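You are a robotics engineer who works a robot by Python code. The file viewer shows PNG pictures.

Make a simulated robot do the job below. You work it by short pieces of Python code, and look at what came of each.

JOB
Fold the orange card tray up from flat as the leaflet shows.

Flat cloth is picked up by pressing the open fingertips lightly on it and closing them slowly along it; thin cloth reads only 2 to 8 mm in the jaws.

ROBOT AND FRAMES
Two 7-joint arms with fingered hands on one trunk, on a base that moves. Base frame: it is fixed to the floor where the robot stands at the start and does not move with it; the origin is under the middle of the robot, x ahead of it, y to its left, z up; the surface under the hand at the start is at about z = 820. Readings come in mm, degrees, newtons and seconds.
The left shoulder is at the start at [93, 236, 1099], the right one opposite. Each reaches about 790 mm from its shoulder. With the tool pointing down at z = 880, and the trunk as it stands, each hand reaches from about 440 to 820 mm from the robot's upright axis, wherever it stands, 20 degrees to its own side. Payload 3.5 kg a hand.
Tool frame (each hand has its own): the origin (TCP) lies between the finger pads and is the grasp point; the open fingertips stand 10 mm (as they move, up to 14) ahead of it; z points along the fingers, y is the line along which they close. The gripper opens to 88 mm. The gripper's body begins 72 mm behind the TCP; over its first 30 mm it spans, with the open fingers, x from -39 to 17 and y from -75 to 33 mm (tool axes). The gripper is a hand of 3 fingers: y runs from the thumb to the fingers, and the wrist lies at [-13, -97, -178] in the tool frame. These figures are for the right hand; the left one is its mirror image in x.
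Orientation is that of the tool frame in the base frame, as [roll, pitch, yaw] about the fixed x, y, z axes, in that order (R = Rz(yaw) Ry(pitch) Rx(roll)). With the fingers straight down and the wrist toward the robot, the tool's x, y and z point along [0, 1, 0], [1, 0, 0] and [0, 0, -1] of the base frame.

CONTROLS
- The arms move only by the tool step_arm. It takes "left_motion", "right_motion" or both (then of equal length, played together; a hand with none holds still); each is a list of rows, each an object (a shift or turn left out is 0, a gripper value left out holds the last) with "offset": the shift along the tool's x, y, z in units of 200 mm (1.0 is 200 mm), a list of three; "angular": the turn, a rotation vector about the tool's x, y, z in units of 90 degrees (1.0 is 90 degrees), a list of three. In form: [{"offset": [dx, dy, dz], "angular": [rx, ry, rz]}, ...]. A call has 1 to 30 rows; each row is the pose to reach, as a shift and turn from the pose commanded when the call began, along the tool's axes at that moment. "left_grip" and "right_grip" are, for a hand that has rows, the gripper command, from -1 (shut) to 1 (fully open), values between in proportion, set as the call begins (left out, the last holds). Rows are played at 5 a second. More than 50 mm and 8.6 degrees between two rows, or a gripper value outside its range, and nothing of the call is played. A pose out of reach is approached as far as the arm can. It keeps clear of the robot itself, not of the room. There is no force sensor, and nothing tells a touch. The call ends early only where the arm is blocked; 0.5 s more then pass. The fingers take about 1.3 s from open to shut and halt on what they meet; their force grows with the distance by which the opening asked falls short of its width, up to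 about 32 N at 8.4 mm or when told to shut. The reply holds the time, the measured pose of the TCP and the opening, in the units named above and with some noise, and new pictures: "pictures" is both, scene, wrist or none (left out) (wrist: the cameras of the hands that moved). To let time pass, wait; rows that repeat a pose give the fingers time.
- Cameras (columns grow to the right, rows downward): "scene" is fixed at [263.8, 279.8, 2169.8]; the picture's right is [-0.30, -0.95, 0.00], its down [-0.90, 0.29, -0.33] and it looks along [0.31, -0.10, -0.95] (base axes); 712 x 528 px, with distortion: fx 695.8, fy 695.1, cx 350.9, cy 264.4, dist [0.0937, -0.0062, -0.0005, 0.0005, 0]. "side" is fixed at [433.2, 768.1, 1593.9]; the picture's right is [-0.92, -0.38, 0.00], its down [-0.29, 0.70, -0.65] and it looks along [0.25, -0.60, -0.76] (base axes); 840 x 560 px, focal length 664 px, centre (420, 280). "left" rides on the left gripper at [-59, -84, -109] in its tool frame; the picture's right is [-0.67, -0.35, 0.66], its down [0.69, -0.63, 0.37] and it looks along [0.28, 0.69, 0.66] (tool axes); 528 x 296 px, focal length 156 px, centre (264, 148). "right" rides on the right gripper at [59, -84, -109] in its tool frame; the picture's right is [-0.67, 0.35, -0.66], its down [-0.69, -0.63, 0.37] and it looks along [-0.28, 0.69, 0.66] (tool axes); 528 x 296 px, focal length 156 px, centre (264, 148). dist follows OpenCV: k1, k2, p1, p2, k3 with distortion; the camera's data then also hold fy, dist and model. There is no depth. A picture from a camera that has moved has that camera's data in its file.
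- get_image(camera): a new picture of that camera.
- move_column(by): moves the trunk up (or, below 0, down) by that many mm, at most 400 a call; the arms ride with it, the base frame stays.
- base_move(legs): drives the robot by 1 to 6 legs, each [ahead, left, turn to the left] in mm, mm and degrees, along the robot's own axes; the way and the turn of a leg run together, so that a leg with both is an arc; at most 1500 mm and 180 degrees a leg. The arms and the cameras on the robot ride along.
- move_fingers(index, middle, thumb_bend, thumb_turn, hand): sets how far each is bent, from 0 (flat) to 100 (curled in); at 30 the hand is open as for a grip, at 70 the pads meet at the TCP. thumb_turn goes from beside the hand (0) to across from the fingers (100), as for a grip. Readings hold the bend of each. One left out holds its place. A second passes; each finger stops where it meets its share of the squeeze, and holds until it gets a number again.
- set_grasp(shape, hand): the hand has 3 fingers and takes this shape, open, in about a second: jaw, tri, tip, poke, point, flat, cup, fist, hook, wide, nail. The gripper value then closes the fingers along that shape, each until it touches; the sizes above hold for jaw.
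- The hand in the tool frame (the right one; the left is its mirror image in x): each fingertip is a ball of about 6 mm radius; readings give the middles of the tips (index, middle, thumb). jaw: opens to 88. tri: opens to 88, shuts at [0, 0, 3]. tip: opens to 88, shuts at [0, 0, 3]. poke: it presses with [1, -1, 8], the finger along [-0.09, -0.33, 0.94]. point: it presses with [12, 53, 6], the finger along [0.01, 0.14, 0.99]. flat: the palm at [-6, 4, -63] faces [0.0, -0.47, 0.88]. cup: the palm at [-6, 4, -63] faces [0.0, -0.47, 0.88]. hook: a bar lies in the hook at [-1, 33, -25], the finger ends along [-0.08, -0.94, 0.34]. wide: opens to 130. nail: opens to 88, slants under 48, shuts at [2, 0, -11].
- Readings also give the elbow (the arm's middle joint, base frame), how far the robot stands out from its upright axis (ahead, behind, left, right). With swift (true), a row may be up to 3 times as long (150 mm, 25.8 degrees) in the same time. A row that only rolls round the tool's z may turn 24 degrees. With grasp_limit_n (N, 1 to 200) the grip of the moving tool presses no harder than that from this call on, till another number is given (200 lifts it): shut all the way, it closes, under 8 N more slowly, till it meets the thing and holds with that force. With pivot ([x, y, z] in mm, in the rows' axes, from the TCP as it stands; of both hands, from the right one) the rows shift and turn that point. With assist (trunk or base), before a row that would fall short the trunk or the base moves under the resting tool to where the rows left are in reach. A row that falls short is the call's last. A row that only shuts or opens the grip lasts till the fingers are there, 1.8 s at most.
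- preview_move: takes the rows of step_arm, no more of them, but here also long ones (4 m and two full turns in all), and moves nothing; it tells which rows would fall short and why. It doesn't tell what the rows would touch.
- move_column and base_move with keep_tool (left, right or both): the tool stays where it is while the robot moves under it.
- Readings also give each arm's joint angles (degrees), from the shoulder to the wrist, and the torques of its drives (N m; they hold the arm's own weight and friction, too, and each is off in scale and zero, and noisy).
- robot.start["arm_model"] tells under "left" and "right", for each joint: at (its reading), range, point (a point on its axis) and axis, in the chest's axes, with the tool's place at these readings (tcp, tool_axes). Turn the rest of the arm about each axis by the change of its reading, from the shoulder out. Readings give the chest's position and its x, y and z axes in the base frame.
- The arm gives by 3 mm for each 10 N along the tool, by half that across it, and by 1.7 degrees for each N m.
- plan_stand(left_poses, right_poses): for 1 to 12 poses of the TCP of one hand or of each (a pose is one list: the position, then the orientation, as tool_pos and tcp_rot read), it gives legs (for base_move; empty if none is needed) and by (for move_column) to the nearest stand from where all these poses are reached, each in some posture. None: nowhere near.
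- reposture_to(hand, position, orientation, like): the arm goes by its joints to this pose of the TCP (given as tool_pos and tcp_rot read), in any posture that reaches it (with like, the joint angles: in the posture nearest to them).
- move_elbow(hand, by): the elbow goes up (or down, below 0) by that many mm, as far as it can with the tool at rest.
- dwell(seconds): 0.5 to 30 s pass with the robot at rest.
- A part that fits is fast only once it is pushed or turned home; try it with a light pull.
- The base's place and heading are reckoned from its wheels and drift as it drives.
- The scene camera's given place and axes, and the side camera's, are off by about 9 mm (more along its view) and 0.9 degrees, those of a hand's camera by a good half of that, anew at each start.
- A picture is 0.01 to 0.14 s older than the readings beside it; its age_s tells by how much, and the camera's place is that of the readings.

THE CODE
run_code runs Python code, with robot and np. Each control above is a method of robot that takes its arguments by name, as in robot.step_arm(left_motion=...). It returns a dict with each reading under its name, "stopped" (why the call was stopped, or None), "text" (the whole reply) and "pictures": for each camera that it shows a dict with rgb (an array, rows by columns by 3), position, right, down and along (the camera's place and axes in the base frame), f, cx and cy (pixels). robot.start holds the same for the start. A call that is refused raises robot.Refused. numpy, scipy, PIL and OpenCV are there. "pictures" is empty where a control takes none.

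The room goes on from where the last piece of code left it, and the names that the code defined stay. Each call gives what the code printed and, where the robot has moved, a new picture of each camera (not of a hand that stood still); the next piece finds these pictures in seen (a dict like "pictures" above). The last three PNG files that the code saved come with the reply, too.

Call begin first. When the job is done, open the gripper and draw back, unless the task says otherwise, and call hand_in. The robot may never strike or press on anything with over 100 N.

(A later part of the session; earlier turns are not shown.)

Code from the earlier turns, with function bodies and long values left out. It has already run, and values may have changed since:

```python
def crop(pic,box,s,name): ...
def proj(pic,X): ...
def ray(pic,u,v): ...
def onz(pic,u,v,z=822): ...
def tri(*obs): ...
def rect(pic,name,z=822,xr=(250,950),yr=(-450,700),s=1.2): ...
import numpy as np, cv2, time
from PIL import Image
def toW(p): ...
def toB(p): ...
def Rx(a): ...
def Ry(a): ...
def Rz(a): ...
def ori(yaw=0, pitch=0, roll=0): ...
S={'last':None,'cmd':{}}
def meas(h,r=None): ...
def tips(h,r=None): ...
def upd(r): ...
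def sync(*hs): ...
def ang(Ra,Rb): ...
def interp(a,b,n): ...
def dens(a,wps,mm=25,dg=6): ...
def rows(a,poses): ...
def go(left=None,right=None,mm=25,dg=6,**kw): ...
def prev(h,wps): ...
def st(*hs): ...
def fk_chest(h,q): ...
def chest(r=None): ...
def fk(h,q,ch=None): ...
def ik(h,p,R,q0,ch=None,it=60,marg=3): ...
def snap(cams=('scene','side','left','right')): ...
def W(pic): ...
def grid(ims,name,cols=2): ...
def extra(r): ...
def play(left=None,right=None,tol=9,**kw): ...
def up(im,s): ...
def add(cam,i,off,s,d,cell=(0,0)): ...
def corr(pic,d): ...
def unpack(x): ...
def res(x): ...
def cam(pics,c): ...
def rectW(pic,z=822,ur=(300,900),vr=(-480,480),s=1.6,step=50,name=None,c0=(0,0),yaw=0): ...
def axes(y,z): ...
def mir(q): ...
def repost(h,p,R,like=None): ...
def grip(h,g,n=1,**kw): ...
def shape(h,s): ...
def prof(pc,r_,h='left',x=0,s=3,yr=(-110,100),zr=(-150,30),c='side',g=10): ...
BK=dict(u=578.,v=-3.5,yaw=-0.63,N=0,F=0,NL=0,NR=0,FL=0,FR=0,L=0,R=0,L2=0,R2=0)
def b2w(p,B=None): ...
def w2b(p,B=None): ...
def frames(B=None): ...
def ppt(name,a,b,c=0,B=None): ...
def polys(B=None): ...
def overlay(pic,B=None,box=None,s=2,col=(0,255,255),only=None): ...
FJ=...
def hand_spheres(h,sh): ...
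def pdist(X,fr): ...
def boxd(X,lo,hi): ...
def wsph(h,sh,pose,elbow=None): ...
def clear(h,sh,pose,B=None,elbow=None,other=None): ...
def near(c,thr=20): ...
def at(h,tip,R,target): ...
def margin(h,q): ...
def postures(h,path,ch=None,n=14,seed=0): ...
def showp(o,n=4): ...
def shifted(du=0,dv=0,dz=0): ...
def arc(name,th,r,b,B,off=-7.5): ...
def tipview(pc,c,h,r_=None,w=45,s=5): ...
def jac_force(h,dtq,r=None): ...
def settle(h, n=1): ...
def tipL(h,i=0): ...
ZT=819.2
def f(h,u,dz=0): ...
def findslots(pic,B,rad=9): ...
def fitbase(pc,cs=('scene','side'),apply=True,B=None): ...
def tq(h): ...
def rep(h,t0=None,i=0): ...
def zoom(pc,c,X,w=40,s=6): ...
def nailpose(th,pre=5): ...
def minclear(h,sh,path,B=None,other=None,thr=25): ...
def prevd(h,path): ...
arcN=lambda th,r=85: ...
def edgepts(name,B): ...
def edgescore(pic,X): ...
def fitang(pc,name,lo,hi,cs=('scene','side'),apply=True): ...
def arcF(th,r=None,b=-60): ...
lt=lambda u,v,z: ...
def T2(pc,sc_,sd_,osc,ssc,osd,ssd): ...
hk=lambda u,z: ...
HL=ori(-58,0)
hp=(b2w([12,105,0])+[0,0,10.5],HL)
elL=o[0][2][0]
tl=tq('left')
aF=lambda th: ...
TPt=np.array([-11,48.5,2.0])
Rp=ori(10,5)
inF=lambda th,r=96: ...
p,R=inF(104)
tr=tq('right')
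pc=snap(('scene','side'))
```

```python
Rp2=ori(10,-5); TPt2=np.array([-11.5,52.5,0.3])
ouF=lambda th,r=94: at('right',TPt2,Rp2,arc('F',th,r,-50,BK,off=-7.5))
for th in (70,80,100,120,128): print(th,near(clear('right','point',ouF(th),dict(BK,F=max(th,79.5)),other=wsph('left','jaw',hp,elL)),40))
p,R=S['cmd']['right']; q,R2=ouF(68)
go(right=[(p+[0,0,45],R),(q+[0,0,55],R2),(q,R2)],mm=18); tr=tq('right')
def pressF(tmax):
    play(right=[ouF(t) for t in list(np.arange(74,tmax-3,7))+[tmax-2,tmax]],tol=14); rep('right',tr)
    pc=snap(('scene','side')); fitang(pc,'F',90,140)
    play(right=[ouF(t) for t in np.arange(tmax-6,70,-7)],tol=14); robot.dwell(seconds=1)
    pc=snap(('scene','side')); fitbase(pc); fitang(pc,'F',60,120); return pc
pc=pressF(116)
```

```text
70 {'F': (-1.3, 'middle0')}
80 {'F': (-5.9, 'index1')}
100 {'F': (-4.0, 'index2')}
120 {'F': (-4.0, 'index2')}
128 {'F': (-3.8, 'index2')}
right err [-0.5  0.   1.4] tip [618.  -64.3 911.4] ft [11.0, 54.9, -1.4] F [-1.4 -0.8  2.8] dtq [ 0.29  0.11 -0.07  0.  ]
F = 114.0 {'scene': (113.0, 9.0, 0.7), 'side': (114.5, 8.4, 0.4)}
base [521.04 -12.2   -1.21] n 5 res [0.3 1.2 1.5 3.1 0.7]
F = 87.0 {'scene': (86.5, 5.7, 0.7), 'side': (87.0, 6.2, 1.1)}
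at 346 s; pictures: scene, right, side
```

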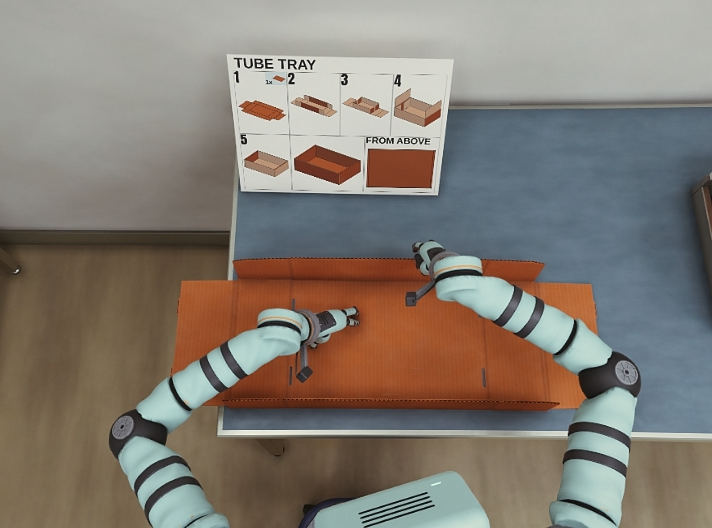

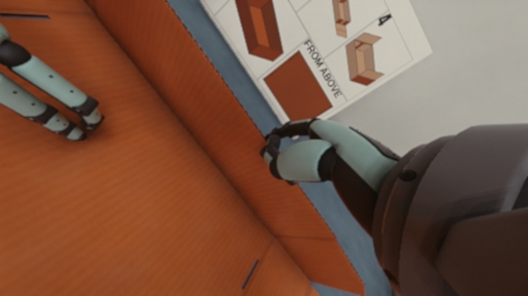

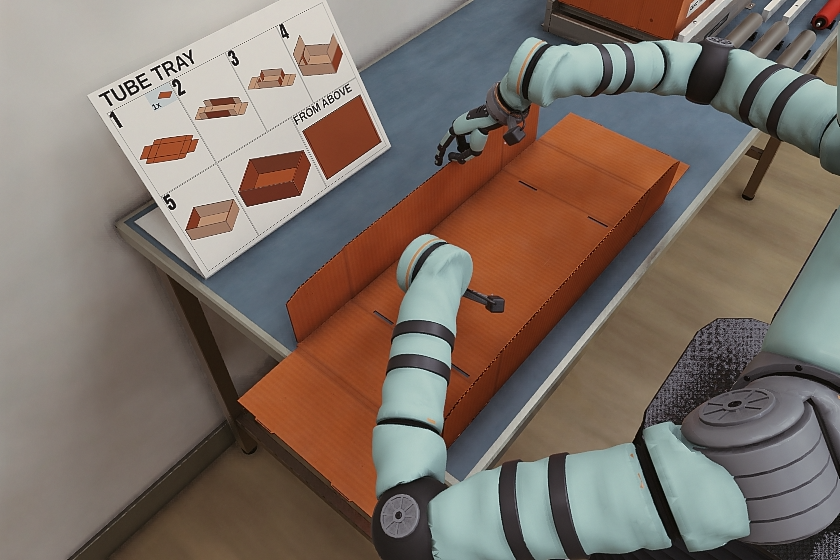

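```python
play(right=[ouF(t) for t in (82,89,96,103,110,116,119.5)],tol=14)
pc=snap(('scene','side')); fitang(pc,'F',90,140)
play(right=[ouF(t) for t in (113,106,99,92,85,80)],tol=14)
p,R=S['cmd']['right']; go(right=[(p+[0,0,50],R),(p+[-40,-150,70],R)],mm=20)
pc=snap(('scene','side')); fitbase(pc); fitang(pc,'F',60,120); fitang(pc,'N',60,120)
grid([overlay(cam(pc,'side'),box=(220,60,760,520),s=2)],'a.png',1)
```

```text
F = 117.5 {'scene': (117.5, 8.3, 0.7), 'side': (118.0, 6.6, 0.0)}
base [521.49 -12.18  -1.1 ] n 6 res [1.1 1.1 0.8 2.1 2.8 0.5]
F = 91.0 {'scene': (91.0, 8.5, 0.0), 'side': (91.0, 9.8, 0.0)}
N = 88.5 {'scene': (88.5, 12.6, 1.2), 'side': (89.0, 15.6, 1.6)}
at 358 s; pictures: scene, right, side, a.png
```

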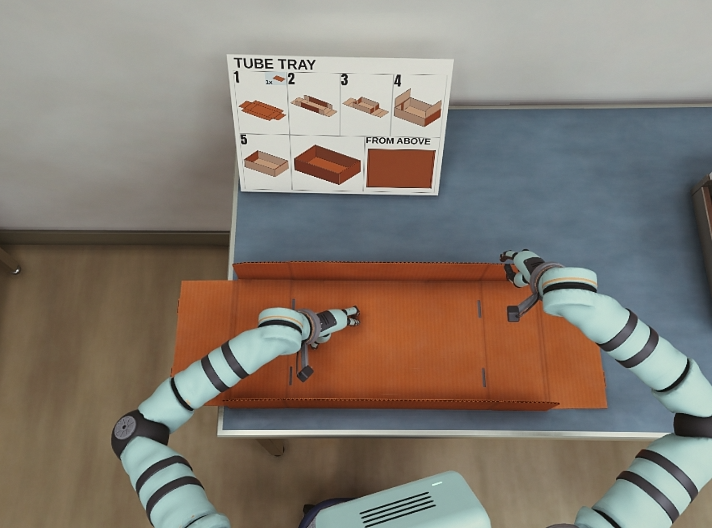

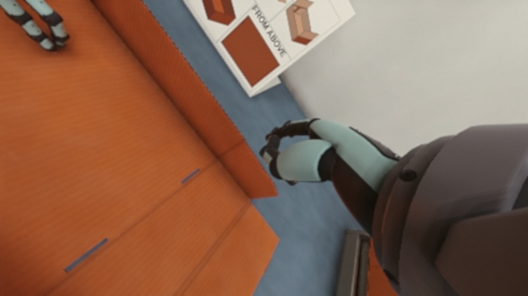

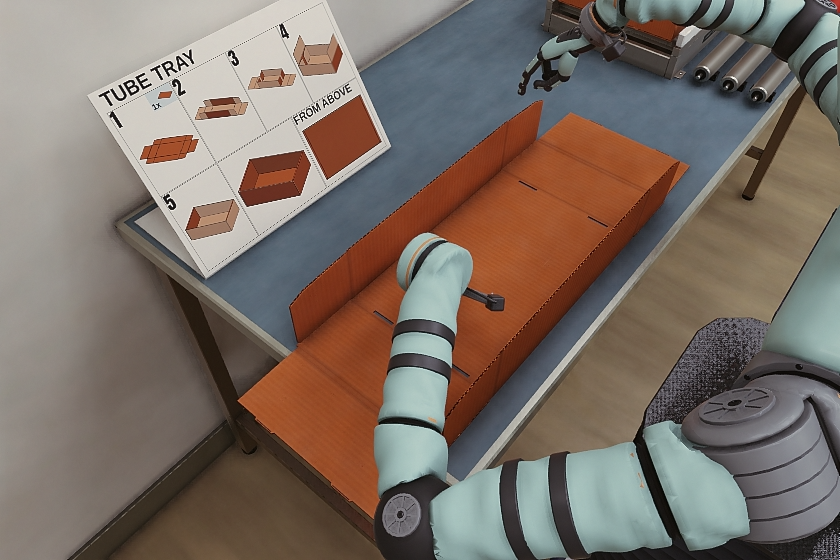

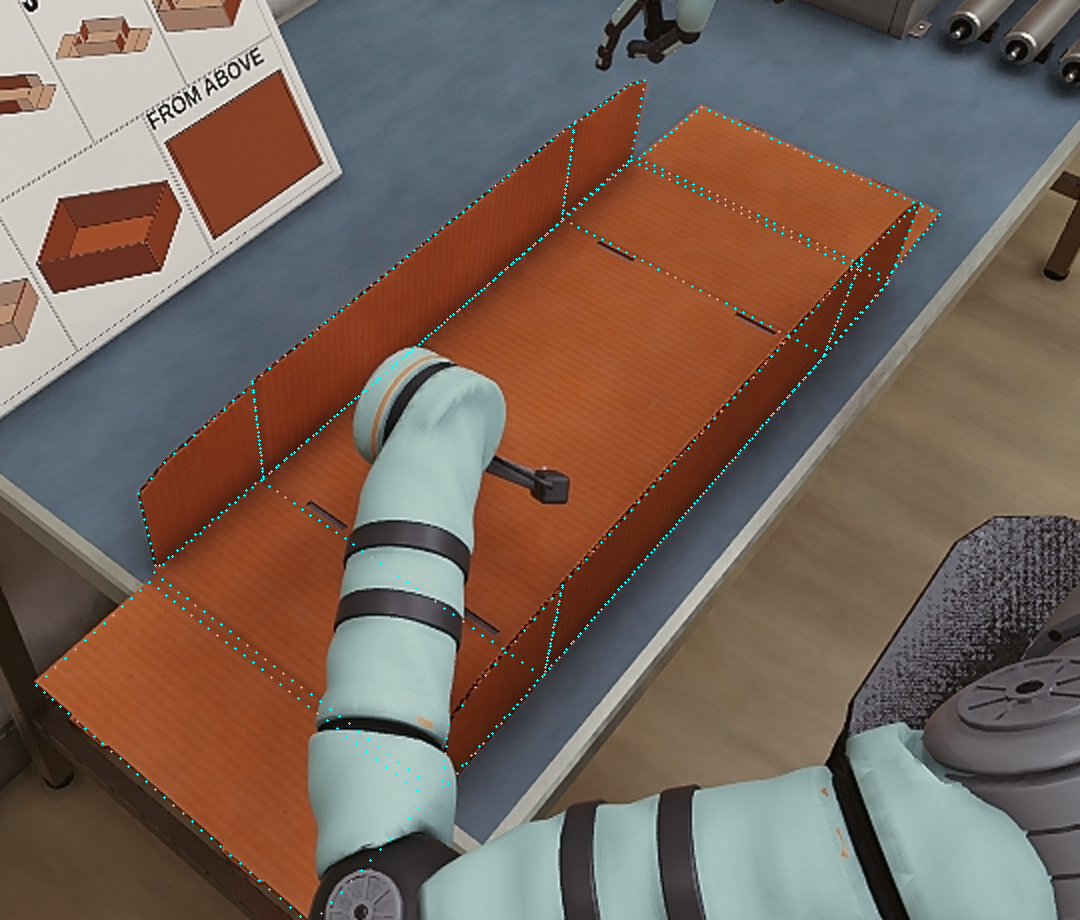

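```python
go(right=(np.array([600,-300,1000]),ori(40,0)),mm=25)
def peg(h):
    shape(h,'jaw'); upd(robot.move_fingers(hand=h,thumb_turn=10,thumb_bend=30)); robot.dwell(seconds=0.5); settle(h); print(S['last'][h+'_fingertips'])
peg('right')
FJ['peg']=[FJ['jaw'][0],FJ['jaw'][1],FJ['hook1'][2]]
TPg=np.array([2,49.5,2.5])
def touch(h,sh,tip,R,name,th,r,b,side=-1,key=None,B=None,gap=0):
    # pose whose nearest part just touches panel `name` at angle th, from its outer (-1) or inner (+1) face
    B=dict(B or BK); B[key or name]=th; fr=frames(B)[name]; n=Rz(B['yaw'])@fr[3]*side
    p,R=at(h,tip,R,ppt(name,r,b,side*45,B))
    for i in range(25):
        X,rr,lab=wsph(h,sh,(p,R)); d=(pdist(w2b(X,B),fr)-rr).min()-gap
        if abs(d)<0.1: break
        p=p-n*d
    return (p,R)
def earpose(h,name,th,R,r=82,hgt=68): return touch(h,'peg',TPg,R,name,th,r,hgt)
Re=ori(50,0)
for nm in('FR','NR'):
    path=[earpose('right',nm,t,Re) for t in range(-15,131,20)]
    o=postures('right',[S['cmd']['right']]+path,n=1); showp(o)
    for t,p in zip(range(-15,131,20),path): print(nm,t,p[0].round(),near(clear('right','peg',p,dict(BK,**{'FR':90,nm:t}),other=wsph('left','jaw',hp,elL)),25))
```

```text
[[5.1, 50.0, 2.7], [-8.8, 50.1, 3.1], [88.0, -29.4, -56.1]]
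  k 0 marg 31 q0 [63, 72, -24, 93, 117, -92, 19] q1 [50, 64, -28, 112, 101, -81, 21] elb [292, -483, 1067] [281, -474, 998]
FR -15 [ 654. -317.  892.] {'FR': (0.1, 'index0')}
FR 5 [ 626. -326.  891.] {'FR': (0.1, 'index0')}
FR 25 [ 595. -325.  891.] {'FR': (-0.0, 'index1')}
FR 45 [ 566. -312.  890.] {'FR': (0.0, 'index1')}
FR 65 [ 544. -289.  890.] {'FR': (0.0, 'index1')}
FR 85 [ 532. -260.  890.] {'FR': (0.0, 'index2')}
FR 105 [ 532. -229.  890.] {'FR': (0.0, 'index2')}
FR 125 [ 540. -204.  890.] {'FR': (-0.0, 'middle1')}
  none
NR -15 [ 311. -310.  890.] {'NR': (0.0, 'middle1')}
NR 5 [ 339. -320.  891.] {'NR': (0.1, 'middle1')}
NR 25 [ 370. -319.  892.] {'NR': (0.0, 'middle1')}
NR 45 [ 400. -306.  892.] {'NR': (0.0, 'middle1')}
NR 65 [ 422. -283.  893.] {'NR': (0.0, 'middle1')}
NR 85 [ 433. -257.  893.] {'NR': (0.0, 'index2')}
NR 105 [ 435. -230.  893.] {'NR': (0.0, 'index1')}
NR 125 [ 429. -204.  893.] {'N': (24.2, 'thumb0'), 'NR': (0.0, 'index1')}
at 368 s; pictures: scene, right, side
```

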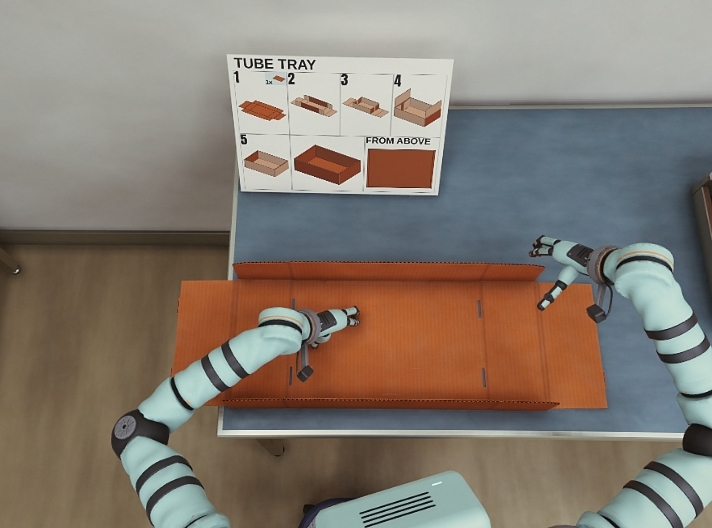

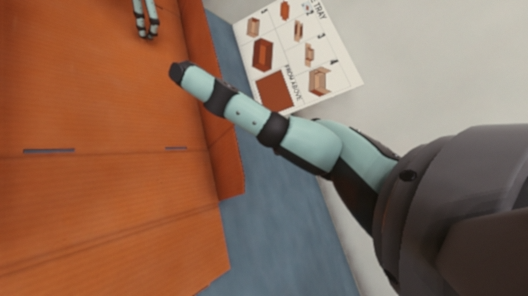

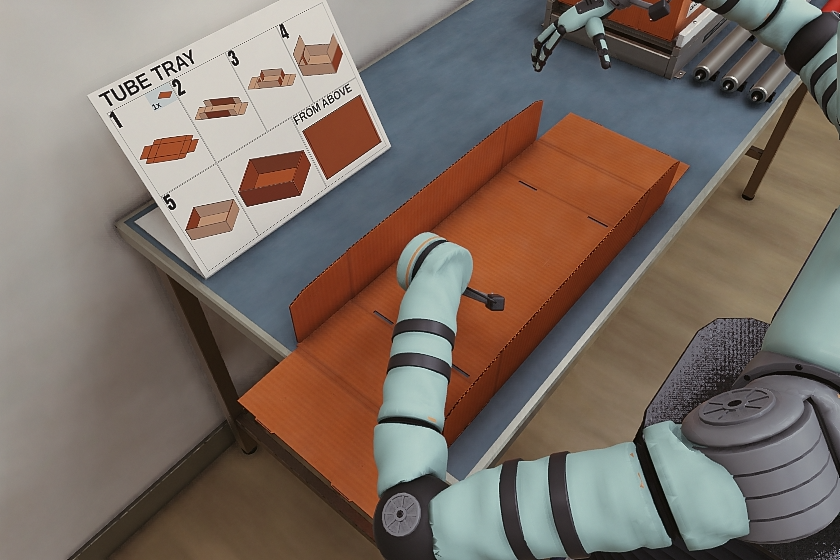

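```python
go(left=(hp[0]+[0,0,-6],HL),tol=14)
def earview(pc,name='a.png'):
    grid([overlay(cam(pc,'side'),box=(230,70,730,470),s=2),overlay(cam(pc,'scene'),box=(150,220,650,450),s=2)],name,1)
EP=lambda t: earpose('right','FR',t,Re)
p,R=EP(-12)
go(right=[(p+[0,0,75],R),(p,R)],mm=20); tr=tq('right')
play(right=[EP(t) for t in np.arange(-6,46,6)]); rep('right',tr)
pc=snap(('scene','side')); fitang(pc,'F',70,120); fitang(pc,'FR',10,80); earview(pc,'a.png')
```

```text
right err [ 0.6 -1.6 -1.4] tip [ 601.2 -277.2  886.8] ft [1.9, 49.2, 2.1] F [-2.1  1.4 -2.7] dtq [ 0.14  0.8  -0.01 -0.07]
F = 109.0 {'scene': (110.0, 2.8, 0.0), 'side': (108.0, 4.3, 0.0)}
FR = 17.0 {'scene': (17.5, 5.1, 1.5), 'side': (15.0, 9.1, 2.1)}
at 377 s; pictures: scene, right, left, side, a.png
```

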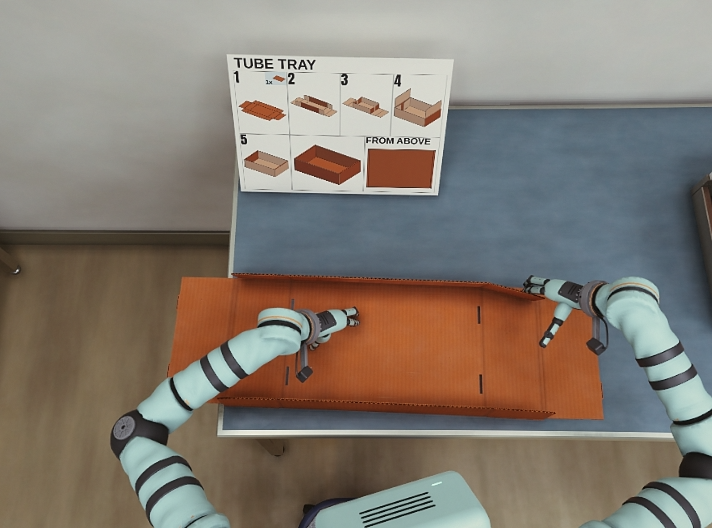

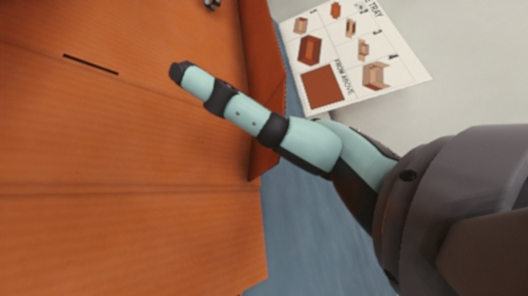

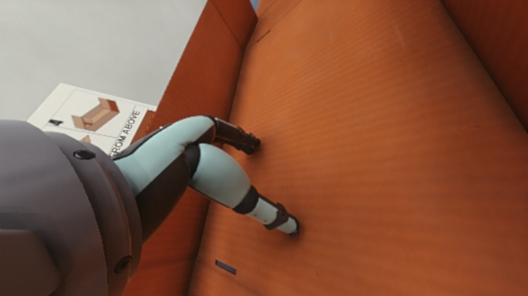

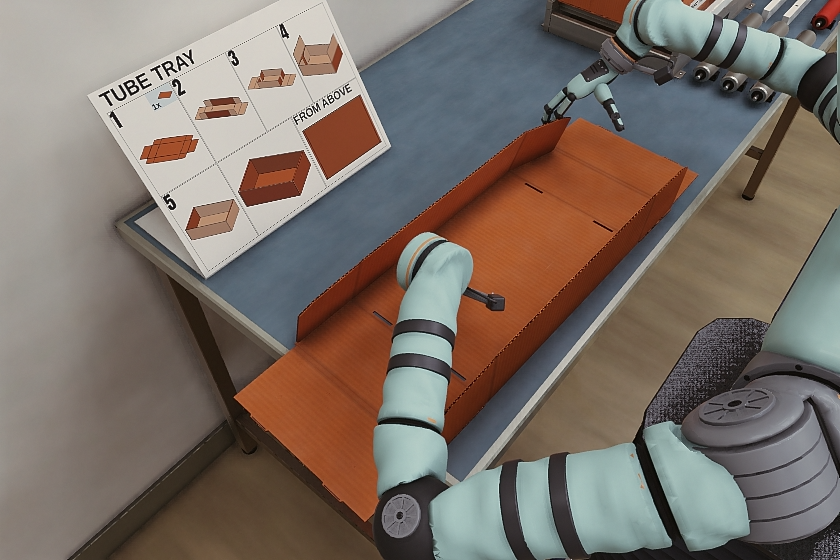

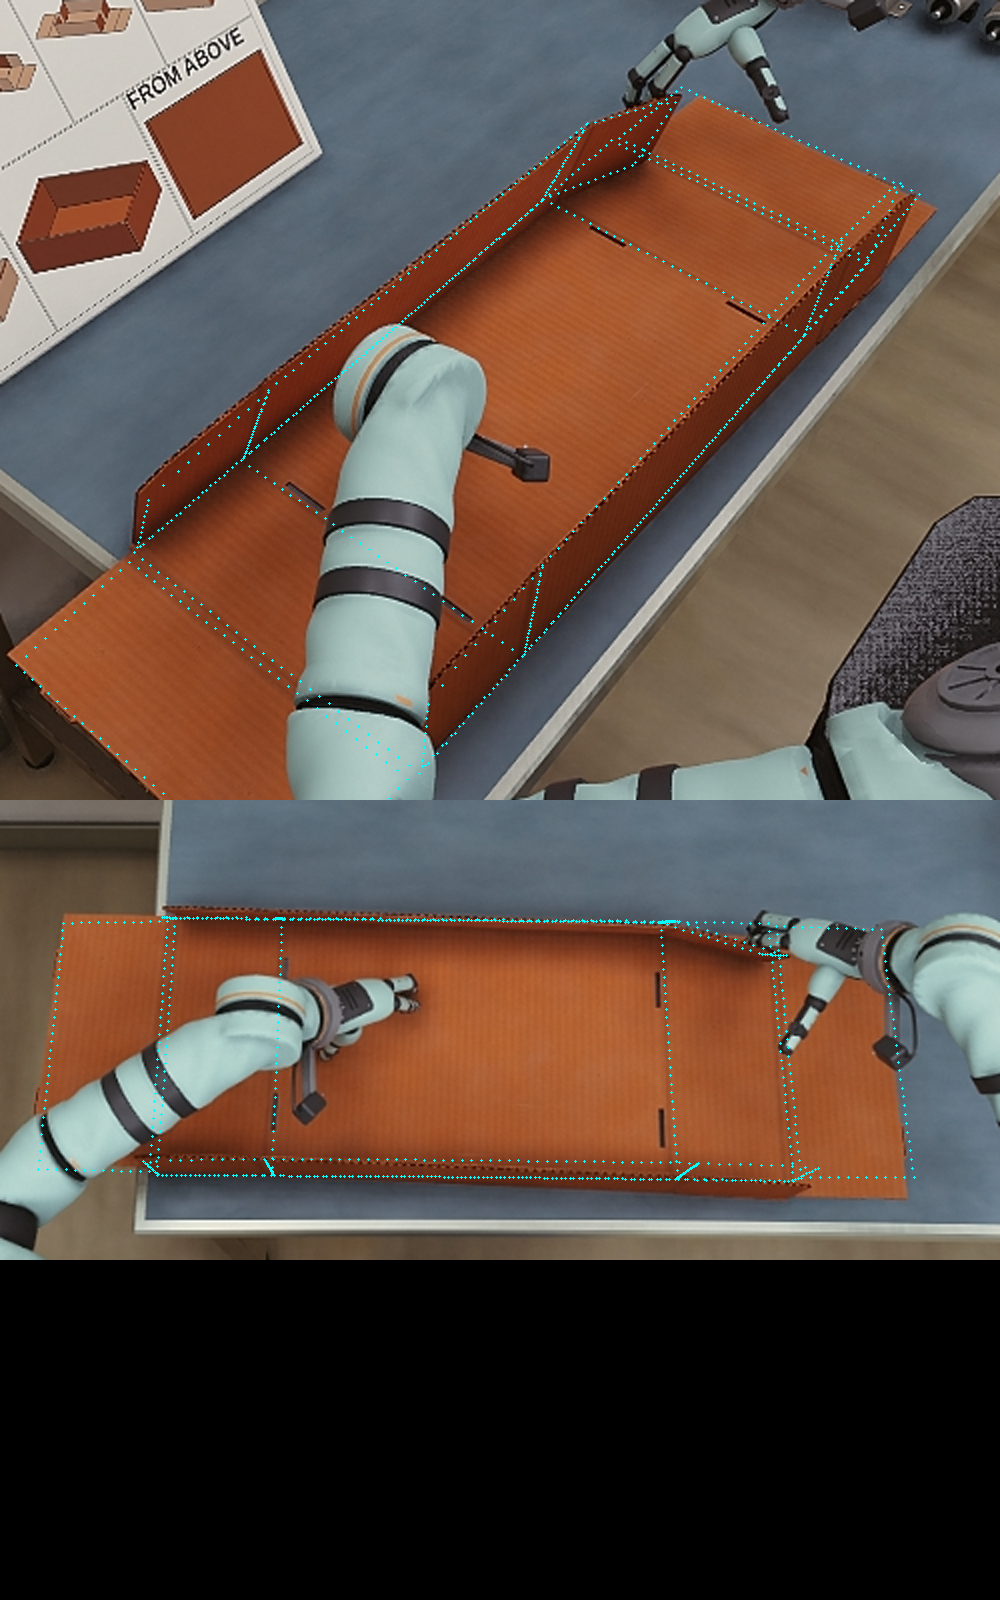

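```python
BK.update(F=91,FR=0)
play(right=[EP(t) for t in np.arange(36,-13,-8)]); p,R=S['cmd']['right']; go(right=(p+[0,0,80],R),mm=20)
BK.update(u=515,yaw=-3.5)
pc=snap(('scene','side')); fitbase(pc); fitbase(pc); fitang(pc,'F',70,120); fitang(pc,'N',70,120); fitang(pc,'FR',-10,40)
def earview(pc,name='a.png',ov=True):
    f=(lambda pic,box: overlay(pic,box=box,s=2)) if ov else (lambda pic,box: up(pic['rgb'][box[1]:box[3],box[0]:box[2]],2))
    Image.fromarray(np.vstack([f(cam(pc,'side'),(230,50,730,450)),f(cam(pc,'scene'),(150,220,650,450))])).save(name)
earview(pc)
```

```text
base [515.4   -7.55  -3.21] n 6 res [1.1 1.1 0.9 1.3 1.1 0.4]
base [515.41  -7.55  -3.21] n 6 res [1.1 1.1 0.9 1.3 1.1 0.4]
F = 91.5 {'scene': (91.5, 8.4, 1.0), 'side': (91.5, 11.7, 1.2)}
N = 88.5 {'scene': (88.0, 12.2, 1.3), 'side': (88.5, 17.1, 1.9)}
FR = 1.0 {'scene': (1.0, 7.4, 1.1), 'side': (1.0, 7.1, 0.8)}
at 382 s; pictures: scene, right, left, side, a.png
```

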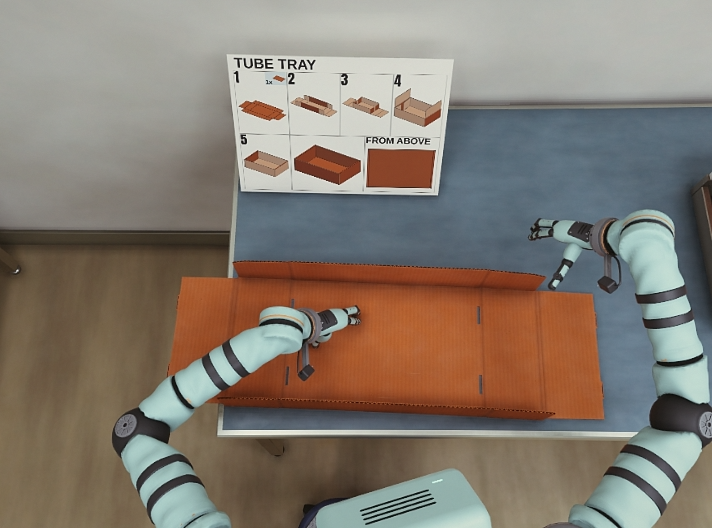

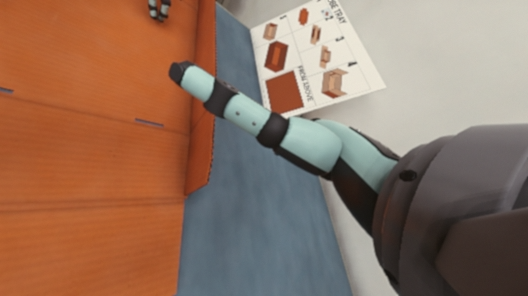

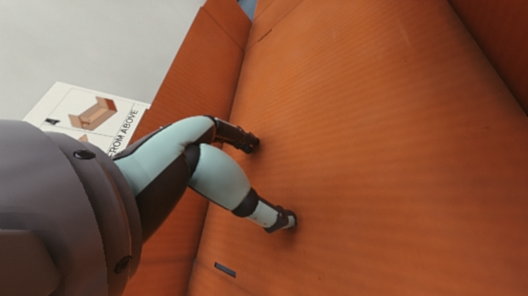

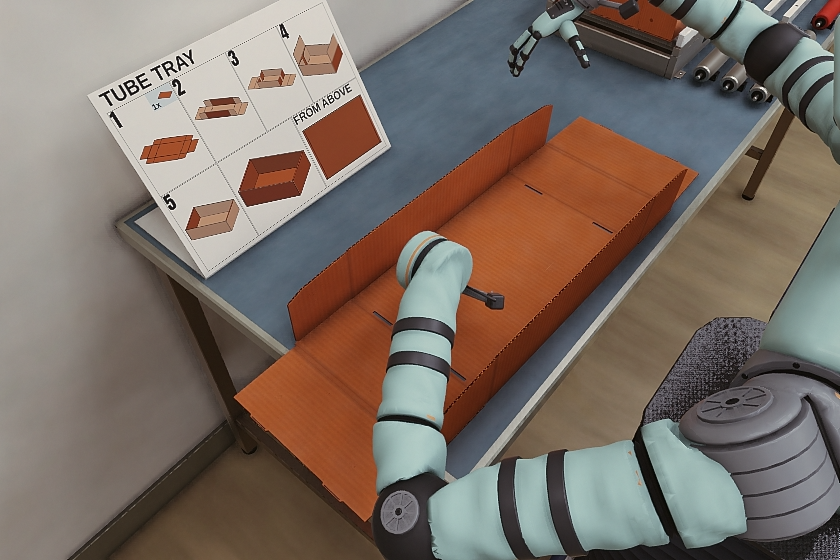

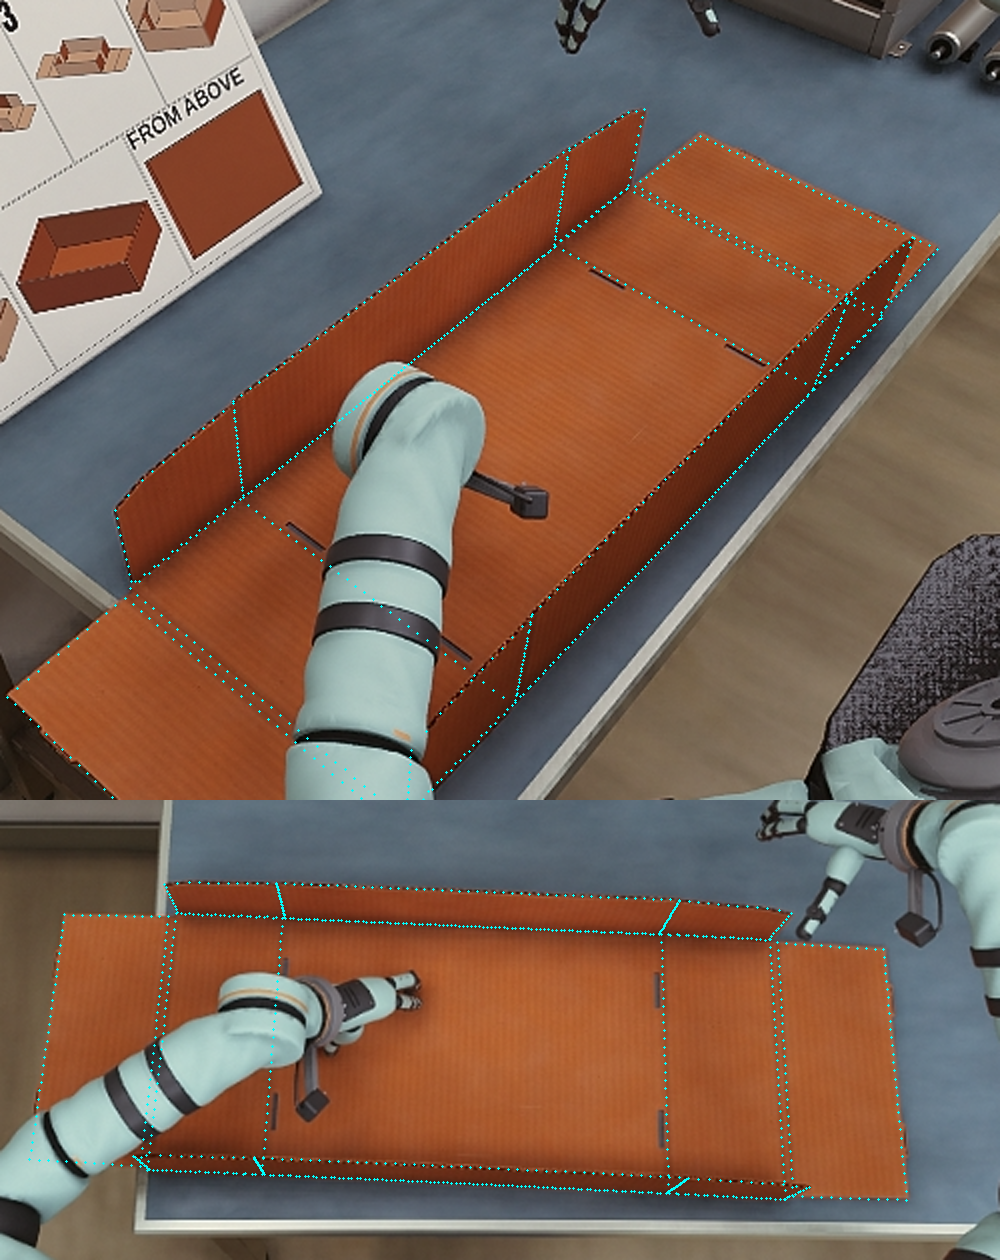

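```python
def tipclear(h,sh,pose,B,name,skip=('index2','middle2')):
    X,r,lab=wsph(h,sh,pose); Xb=w2b(X,B); m=np.array([l not in skip for l in lab]); best=(1e9,None,None)
    for k,fr in frames(B).items():
        d=pdist(Xb,fr)-r
        if k==name: d=np.where(m,d,1e9)
        i=d.argmin()
        if d[i]<best[0]: best=(round(float(d[i]),1),k,lab[i])
    d=boxd(X,(341,-1500,ZT-35),(1070,310,ZT))-r; i=d.argmin()
    if d[i]<best[0]: best=(round(float(d[i]),1),'table',lab[i])
    return best
def wristd(h,pose,ch):
    w=pose[0]+pose[1]@np.array([13 if h=='left' else -13,-97,-178]); s=ch[0]+ch[1]@np.array([55,233*(1 if h=='left' else -1),22]); return np.linalg.norm(w-s),w
res_=[]
for yaw in (60,70,80,90,100):
  for pit in (-15,0,15):
    for rol in (-20,-10,0,10,20):
        R=ori(yaw,pit,rol); ps=at('right',FJ['peg'][0][2],R,ppt('FR',92,30,-7.5))
        c=tipclear('right','peg',ps,BK,'FR')
        if c[0]>1.5: print(yaw,pit,rol,c,round(wristd('right',ps,chest())[0]),round(wristd('right',ps,shifted(30,-120))[0]))
```

```text
60 -15 20 (3.0, 'FR', 'index1') 578 520
70 -15 20 (3.1, 'FR', 'index1') 595 540
70 0 20 (1.9, 'FR', 'index1') 589 524
80 -15 20 (3.0, 'FR', 'index1') 611 559
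80 0 20 (2.6, 'FR', 'index1') 612 550
80 15 20 (1.7, 'FR', 'index1') 615 546
90 -15 20 (2.9, 'FR', 'index1') 624 575
90 0 20 (3.1, 'FR', 'index1') 633 574
90 15 20 (2.9, 'FR', 'index1') 641 576
100 -15 20 (2.7, 'FR', 'index1') 635 589
100 0 20 (3.5, 'FR', 'index1') 650 596
100 15 10 (1.8, 'FR', 'index1') 645 581
100 15 20 (3.9, 'FR', 'index1') 665 603
at 382 s; pictures: none, as the robot has not moved
```

```python
go(left=(hp[0]+[0,0,20],HL),mm=10,tol=14); go(left=(hp[0]+[20,20,150],HL),mm=25)
r=upd(robot.base_move(legs=[[0,-90,0]])); settle('left'); settle('right'); print(chest()[0])
def oriF(t,tab,sg=1):
    T=np.array(tab,float); y,p,r=[np.interp(t,T[:,0],T[:,k]) for k in(1,2,3)]; return ori(sg*y,p,sg*r)
tabF=[(0,60,-15,20),(45,60,0,18),(90,65,15,5),(130,75,18,-5)]
def EPf(h,nm,t,tab,r=90,hg=32): return touch(h,'peg',TPg,oriF(t,tab,1 if h=='right' else -1),nm,t,r,hg)
HL=ori(-58,0); hp=(b2w([15,-15,0])+[0,0,10.5],HL)
o=postures('left',[hp],n=1); showp(o); elL=o[0][2][0]; print(near(clear('left','jaw',hp,elbow=elL),30))
ts=list(range(-15,131,15)); path=[EPf('right','FR',t,tabF) for t in ts]
o=postures('right',[S['cmd']['right']]+path,n=1); showp(o)
for t,p in zip(ts,path): print(t,p[0].round(),near(clear('right','peg',p,dict(BK,FR=t),other=wsph('left','jaw',hp,elL)),25),tipclear('right','peg',p,dict(BK,FR=t),'FR'))
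print(prevd('right',[(path[0][0]+[0,0,120],path[0][1])]+path))
pc=snap(); grid([overlay(cam(pc,'left')),overlay(cam(pc,'right'))],'b.png',1)
```

```text
[  66.1863824   -88.14086898 1091.6       ]
  k 0 marg 34 q0 [60, 47, -47, 110, 84, -75, 29] q1 [60, 47, -47, 110, 84, -75, 29] elb [344, 310, 967] [344, 310, 967]
{'base': (0.1, 'middle2'), 'N': (10.3, 'arm'), 'NL': (7.7, 'arm'), 'table': (2.9, 'middle2')}
  k 0 marg 32 q0 [68, 62, -26, 72, 120, -96, -2] q1 [39, 43, -19, 106, 102, -76, -15] elb [333, -538, 1050] [271, -503, 894]
-15 [ 643. -334.  869.] {'FR': (-0.0, 'index2')} (2.6, 'FR', 'index1')
0 [ 621. -339.  868.] {'FR': (-0.0, 'index2'), 'table': (24.8, 'middle2')} (2.9, 'FR', 'index1')
15 [ 596. -338.  863.] {'FR': (0.0, 'index2'), 'R': (21.5, 'middle2'), 'table': (24.3, 'middle2')} (2.5, 'FR', 'index1')
30 [ 572. -331.  859.] {'FR': (-0.0, 'index2'), 'R': (21.0, 'middle2'), 'table': (23.8, 'middle2')} (2.6, 'FR', 'index1')
45 [ 550. -318.  854.] {'FR': (-0.0, 'index2'), 'R': (20.5, 'middle2'), 'table': (23.3, 'middle2')} (3.0, 'FR', 'index1')
60 [ 533. -300.  849.] {'FR': (0.0, 'index2'), 'R': (20.6, 'middle2'), 'table': (23.4, 'middle2')} (3.1, 'FR', 'index1')
75 [ 523. -277.  845.] {'FR': (-0.0, 'index2'), 'R': (20.9, 'middle2'), 'table': (23.7, 'middle2')} (3.9, 'FR', 'index1')
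90 [ 520. -253.  840.] {'base': (22.6, 'middle2'), 'FR': (0.0, 'index2'), 'R': (21.3, 'middle2'), 'table': (24.1, 'middle2')} (4.5, 'FR', 'middle1')
105 [ 526. -229.  839.] {'base': (21.8, 'middle2'), 'FR': (-0.0, 'middle1'), 'table': (24.6, 'middle2')} (-0.0, 'FR', 'middle1')
120 [ 537. -210.  838.] {'base': (22.4, 'middle2'), 'FR': (-0.0, 'middle1')} (-0.0, 'FR', 'middle1')
every row is in reach
at 391 s; pictures: scene, right, left, side, b.png
```

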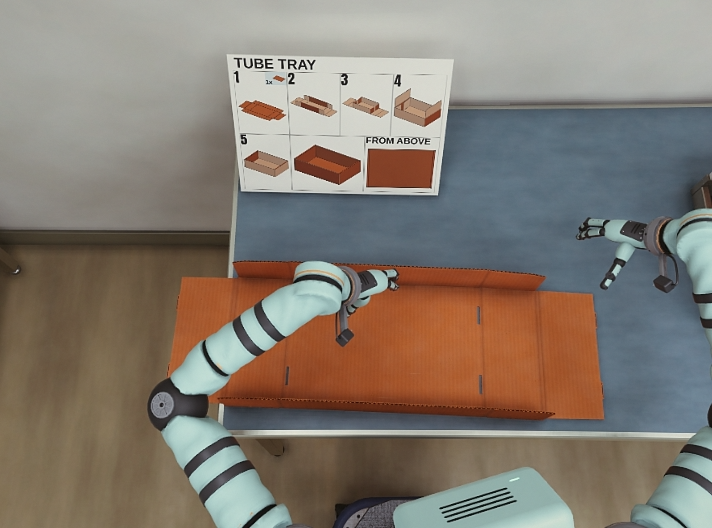

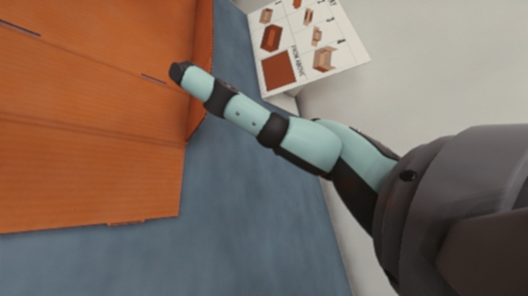

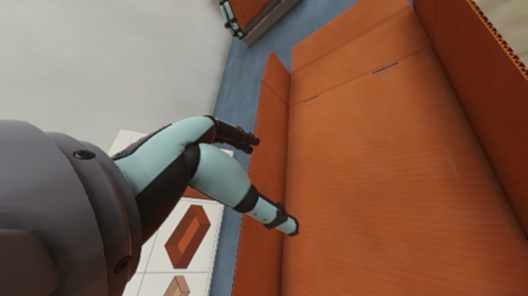

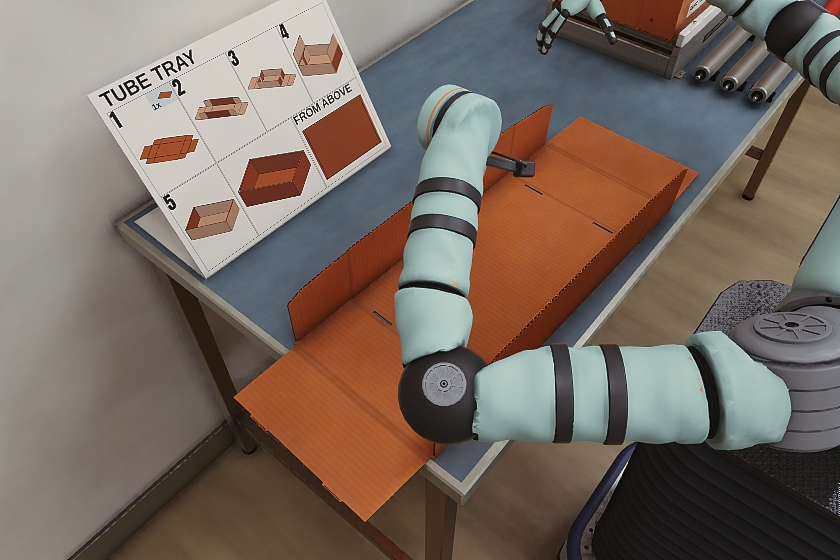

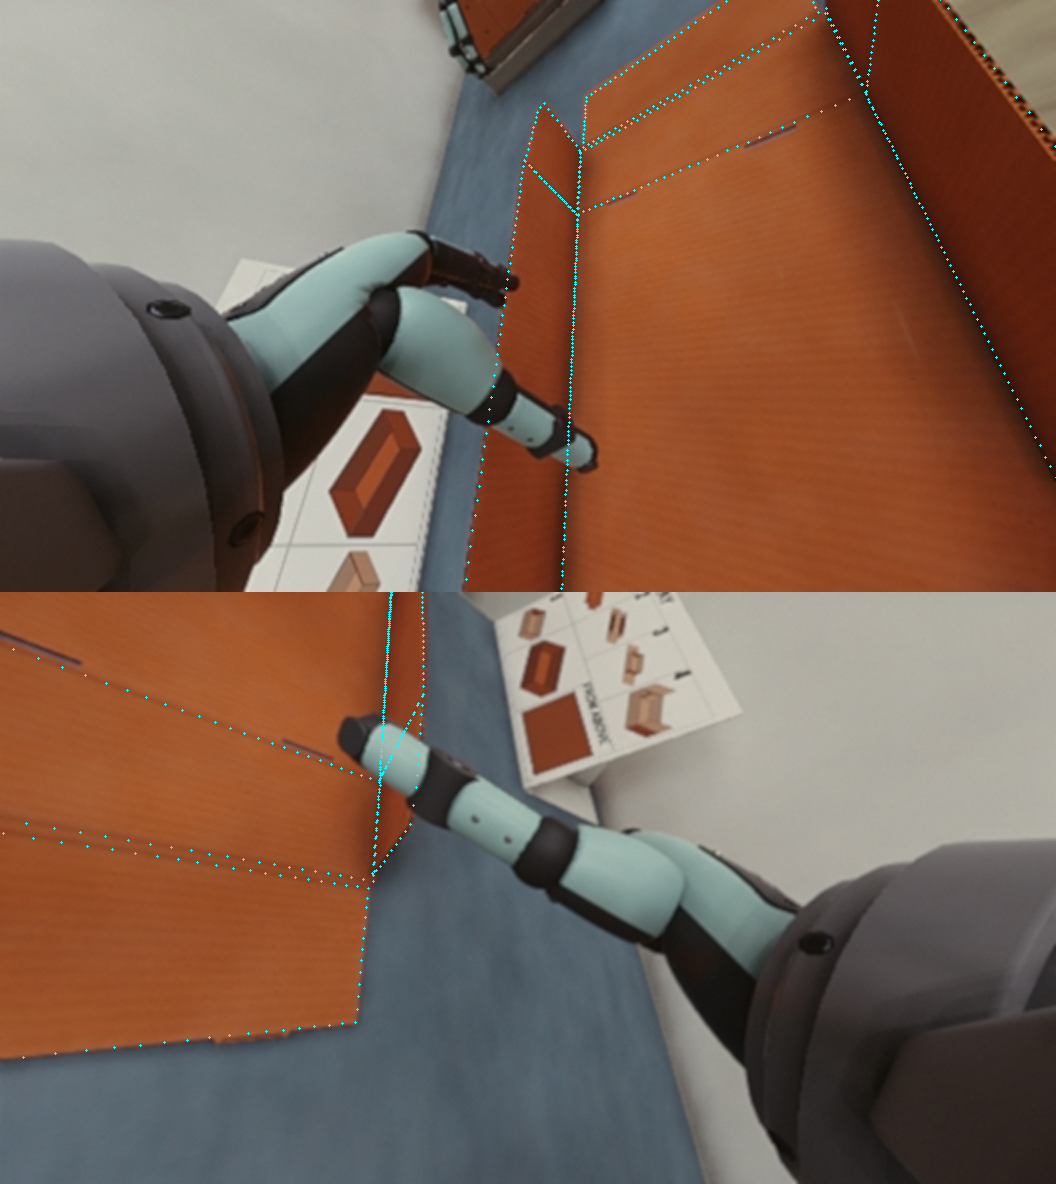

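```python
def elb(h): return toW(S['last'][h+'_elbow'])
def armclear(h,sh,B=None,thr=35):
    o='left' if h=='right' else 'right'
    return near(clear(h,sh,meas(h),B,elbow=elb(h)),thr)
def elbow(h,by):
    r=upd(robot.move_elbow(hand=h,by=by)); ex=extra(r); print(h,'elbow',elb(h).round(),ex if ex else '')
go(left=(hp[0]+[0,0,70],HL),mm=25); print(elb('left')); elbow('left',70)
go(left=(hp[0]+[0,0,14],HL),mm=15); settle('left'); tl=tq('left'); print(elb('left').round(),armclear('left','jaw'))
go(left=(hp[0]+[0,0,-9],HL),mm=5,tol=14); rep('left',tl,1)
p,R=EPf('right','FR',-15,tabF)
go(right=(p+[0,0,120],R),mm=25); elbow('right',40)
go(right=(p,R),mm=18); settle('right'); tr=tq('right'); print(elb('right').round(),armclear('right','peg'))
pc=snap(('scene','side')); fitbase(pc)
play(right=[EPf('right','FR',t,tabF) for t in np.arange(-10,51,6)]); rep('right',tr); print(elb('right').round(),armclear('right','peg',dict(BK,FR=50)))
pc=snap(('scene','side')); fitbase(pc); fitang(pc,'F',70,120); fitang(pc,'FR',10,80); earview(pc)
```

```text
[ 362.09543018  317.92966116 1013.        ]
left elbow [ 369.  328. 1080.] 
[ 364.  325. 1046.] {'base': (14.2, 'middle2'), 'N': (34.5, 'cam'), 'table': (17.0, 'middle2')}
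left err [-3.1 -0.2  8.5] tip [561.7 -59.9 829.8] ft [10.3, 49.5, 2.0] F [ -0.8  -0.8 -18.6] dtq [-1.12  0.42 -1.41 -0.08]
right elbow [ 402. -439. 1145.] 
[ 397. -440. 1064.] {'FR': (23.1, 'index2'), 'table': (27.8, 'middle2')}
base [516.07  -7.2   -3.47] n 7 res [ 1.   0.9  0.8  0.9 13.5  1.2  1.1]
right err [-0.4 -0.8 -1.4] tip [ 564.1 -267.6  851. ] ft [3.6, 49.9, 2.4] F [-8.4 -7.3  3. ] dtq [ 0.42  0.1  -0.03 -0.11]
[ 289. -566. 1030.] {'FR': (0.4, 'index2'), 'R': (18.9, 'middle2'), 'table': (21.7, 'middle2')}
base [516.27  -7.27  -3.48] n 7 res [ 1.   1.1  0.7  1.5 11.9  2.3  1.4]
F = 92.0 {'scene': (92.0, 8.6, 1.1), 'side': (92.0, 9.8, 1.2)}
FR = 47.0 {'scene': (47.0, 12.8, 0.9), 'side': (47.0, 9.7, 0.1)}
at 411 s; pictures: scene, right, left, side, a.png
```

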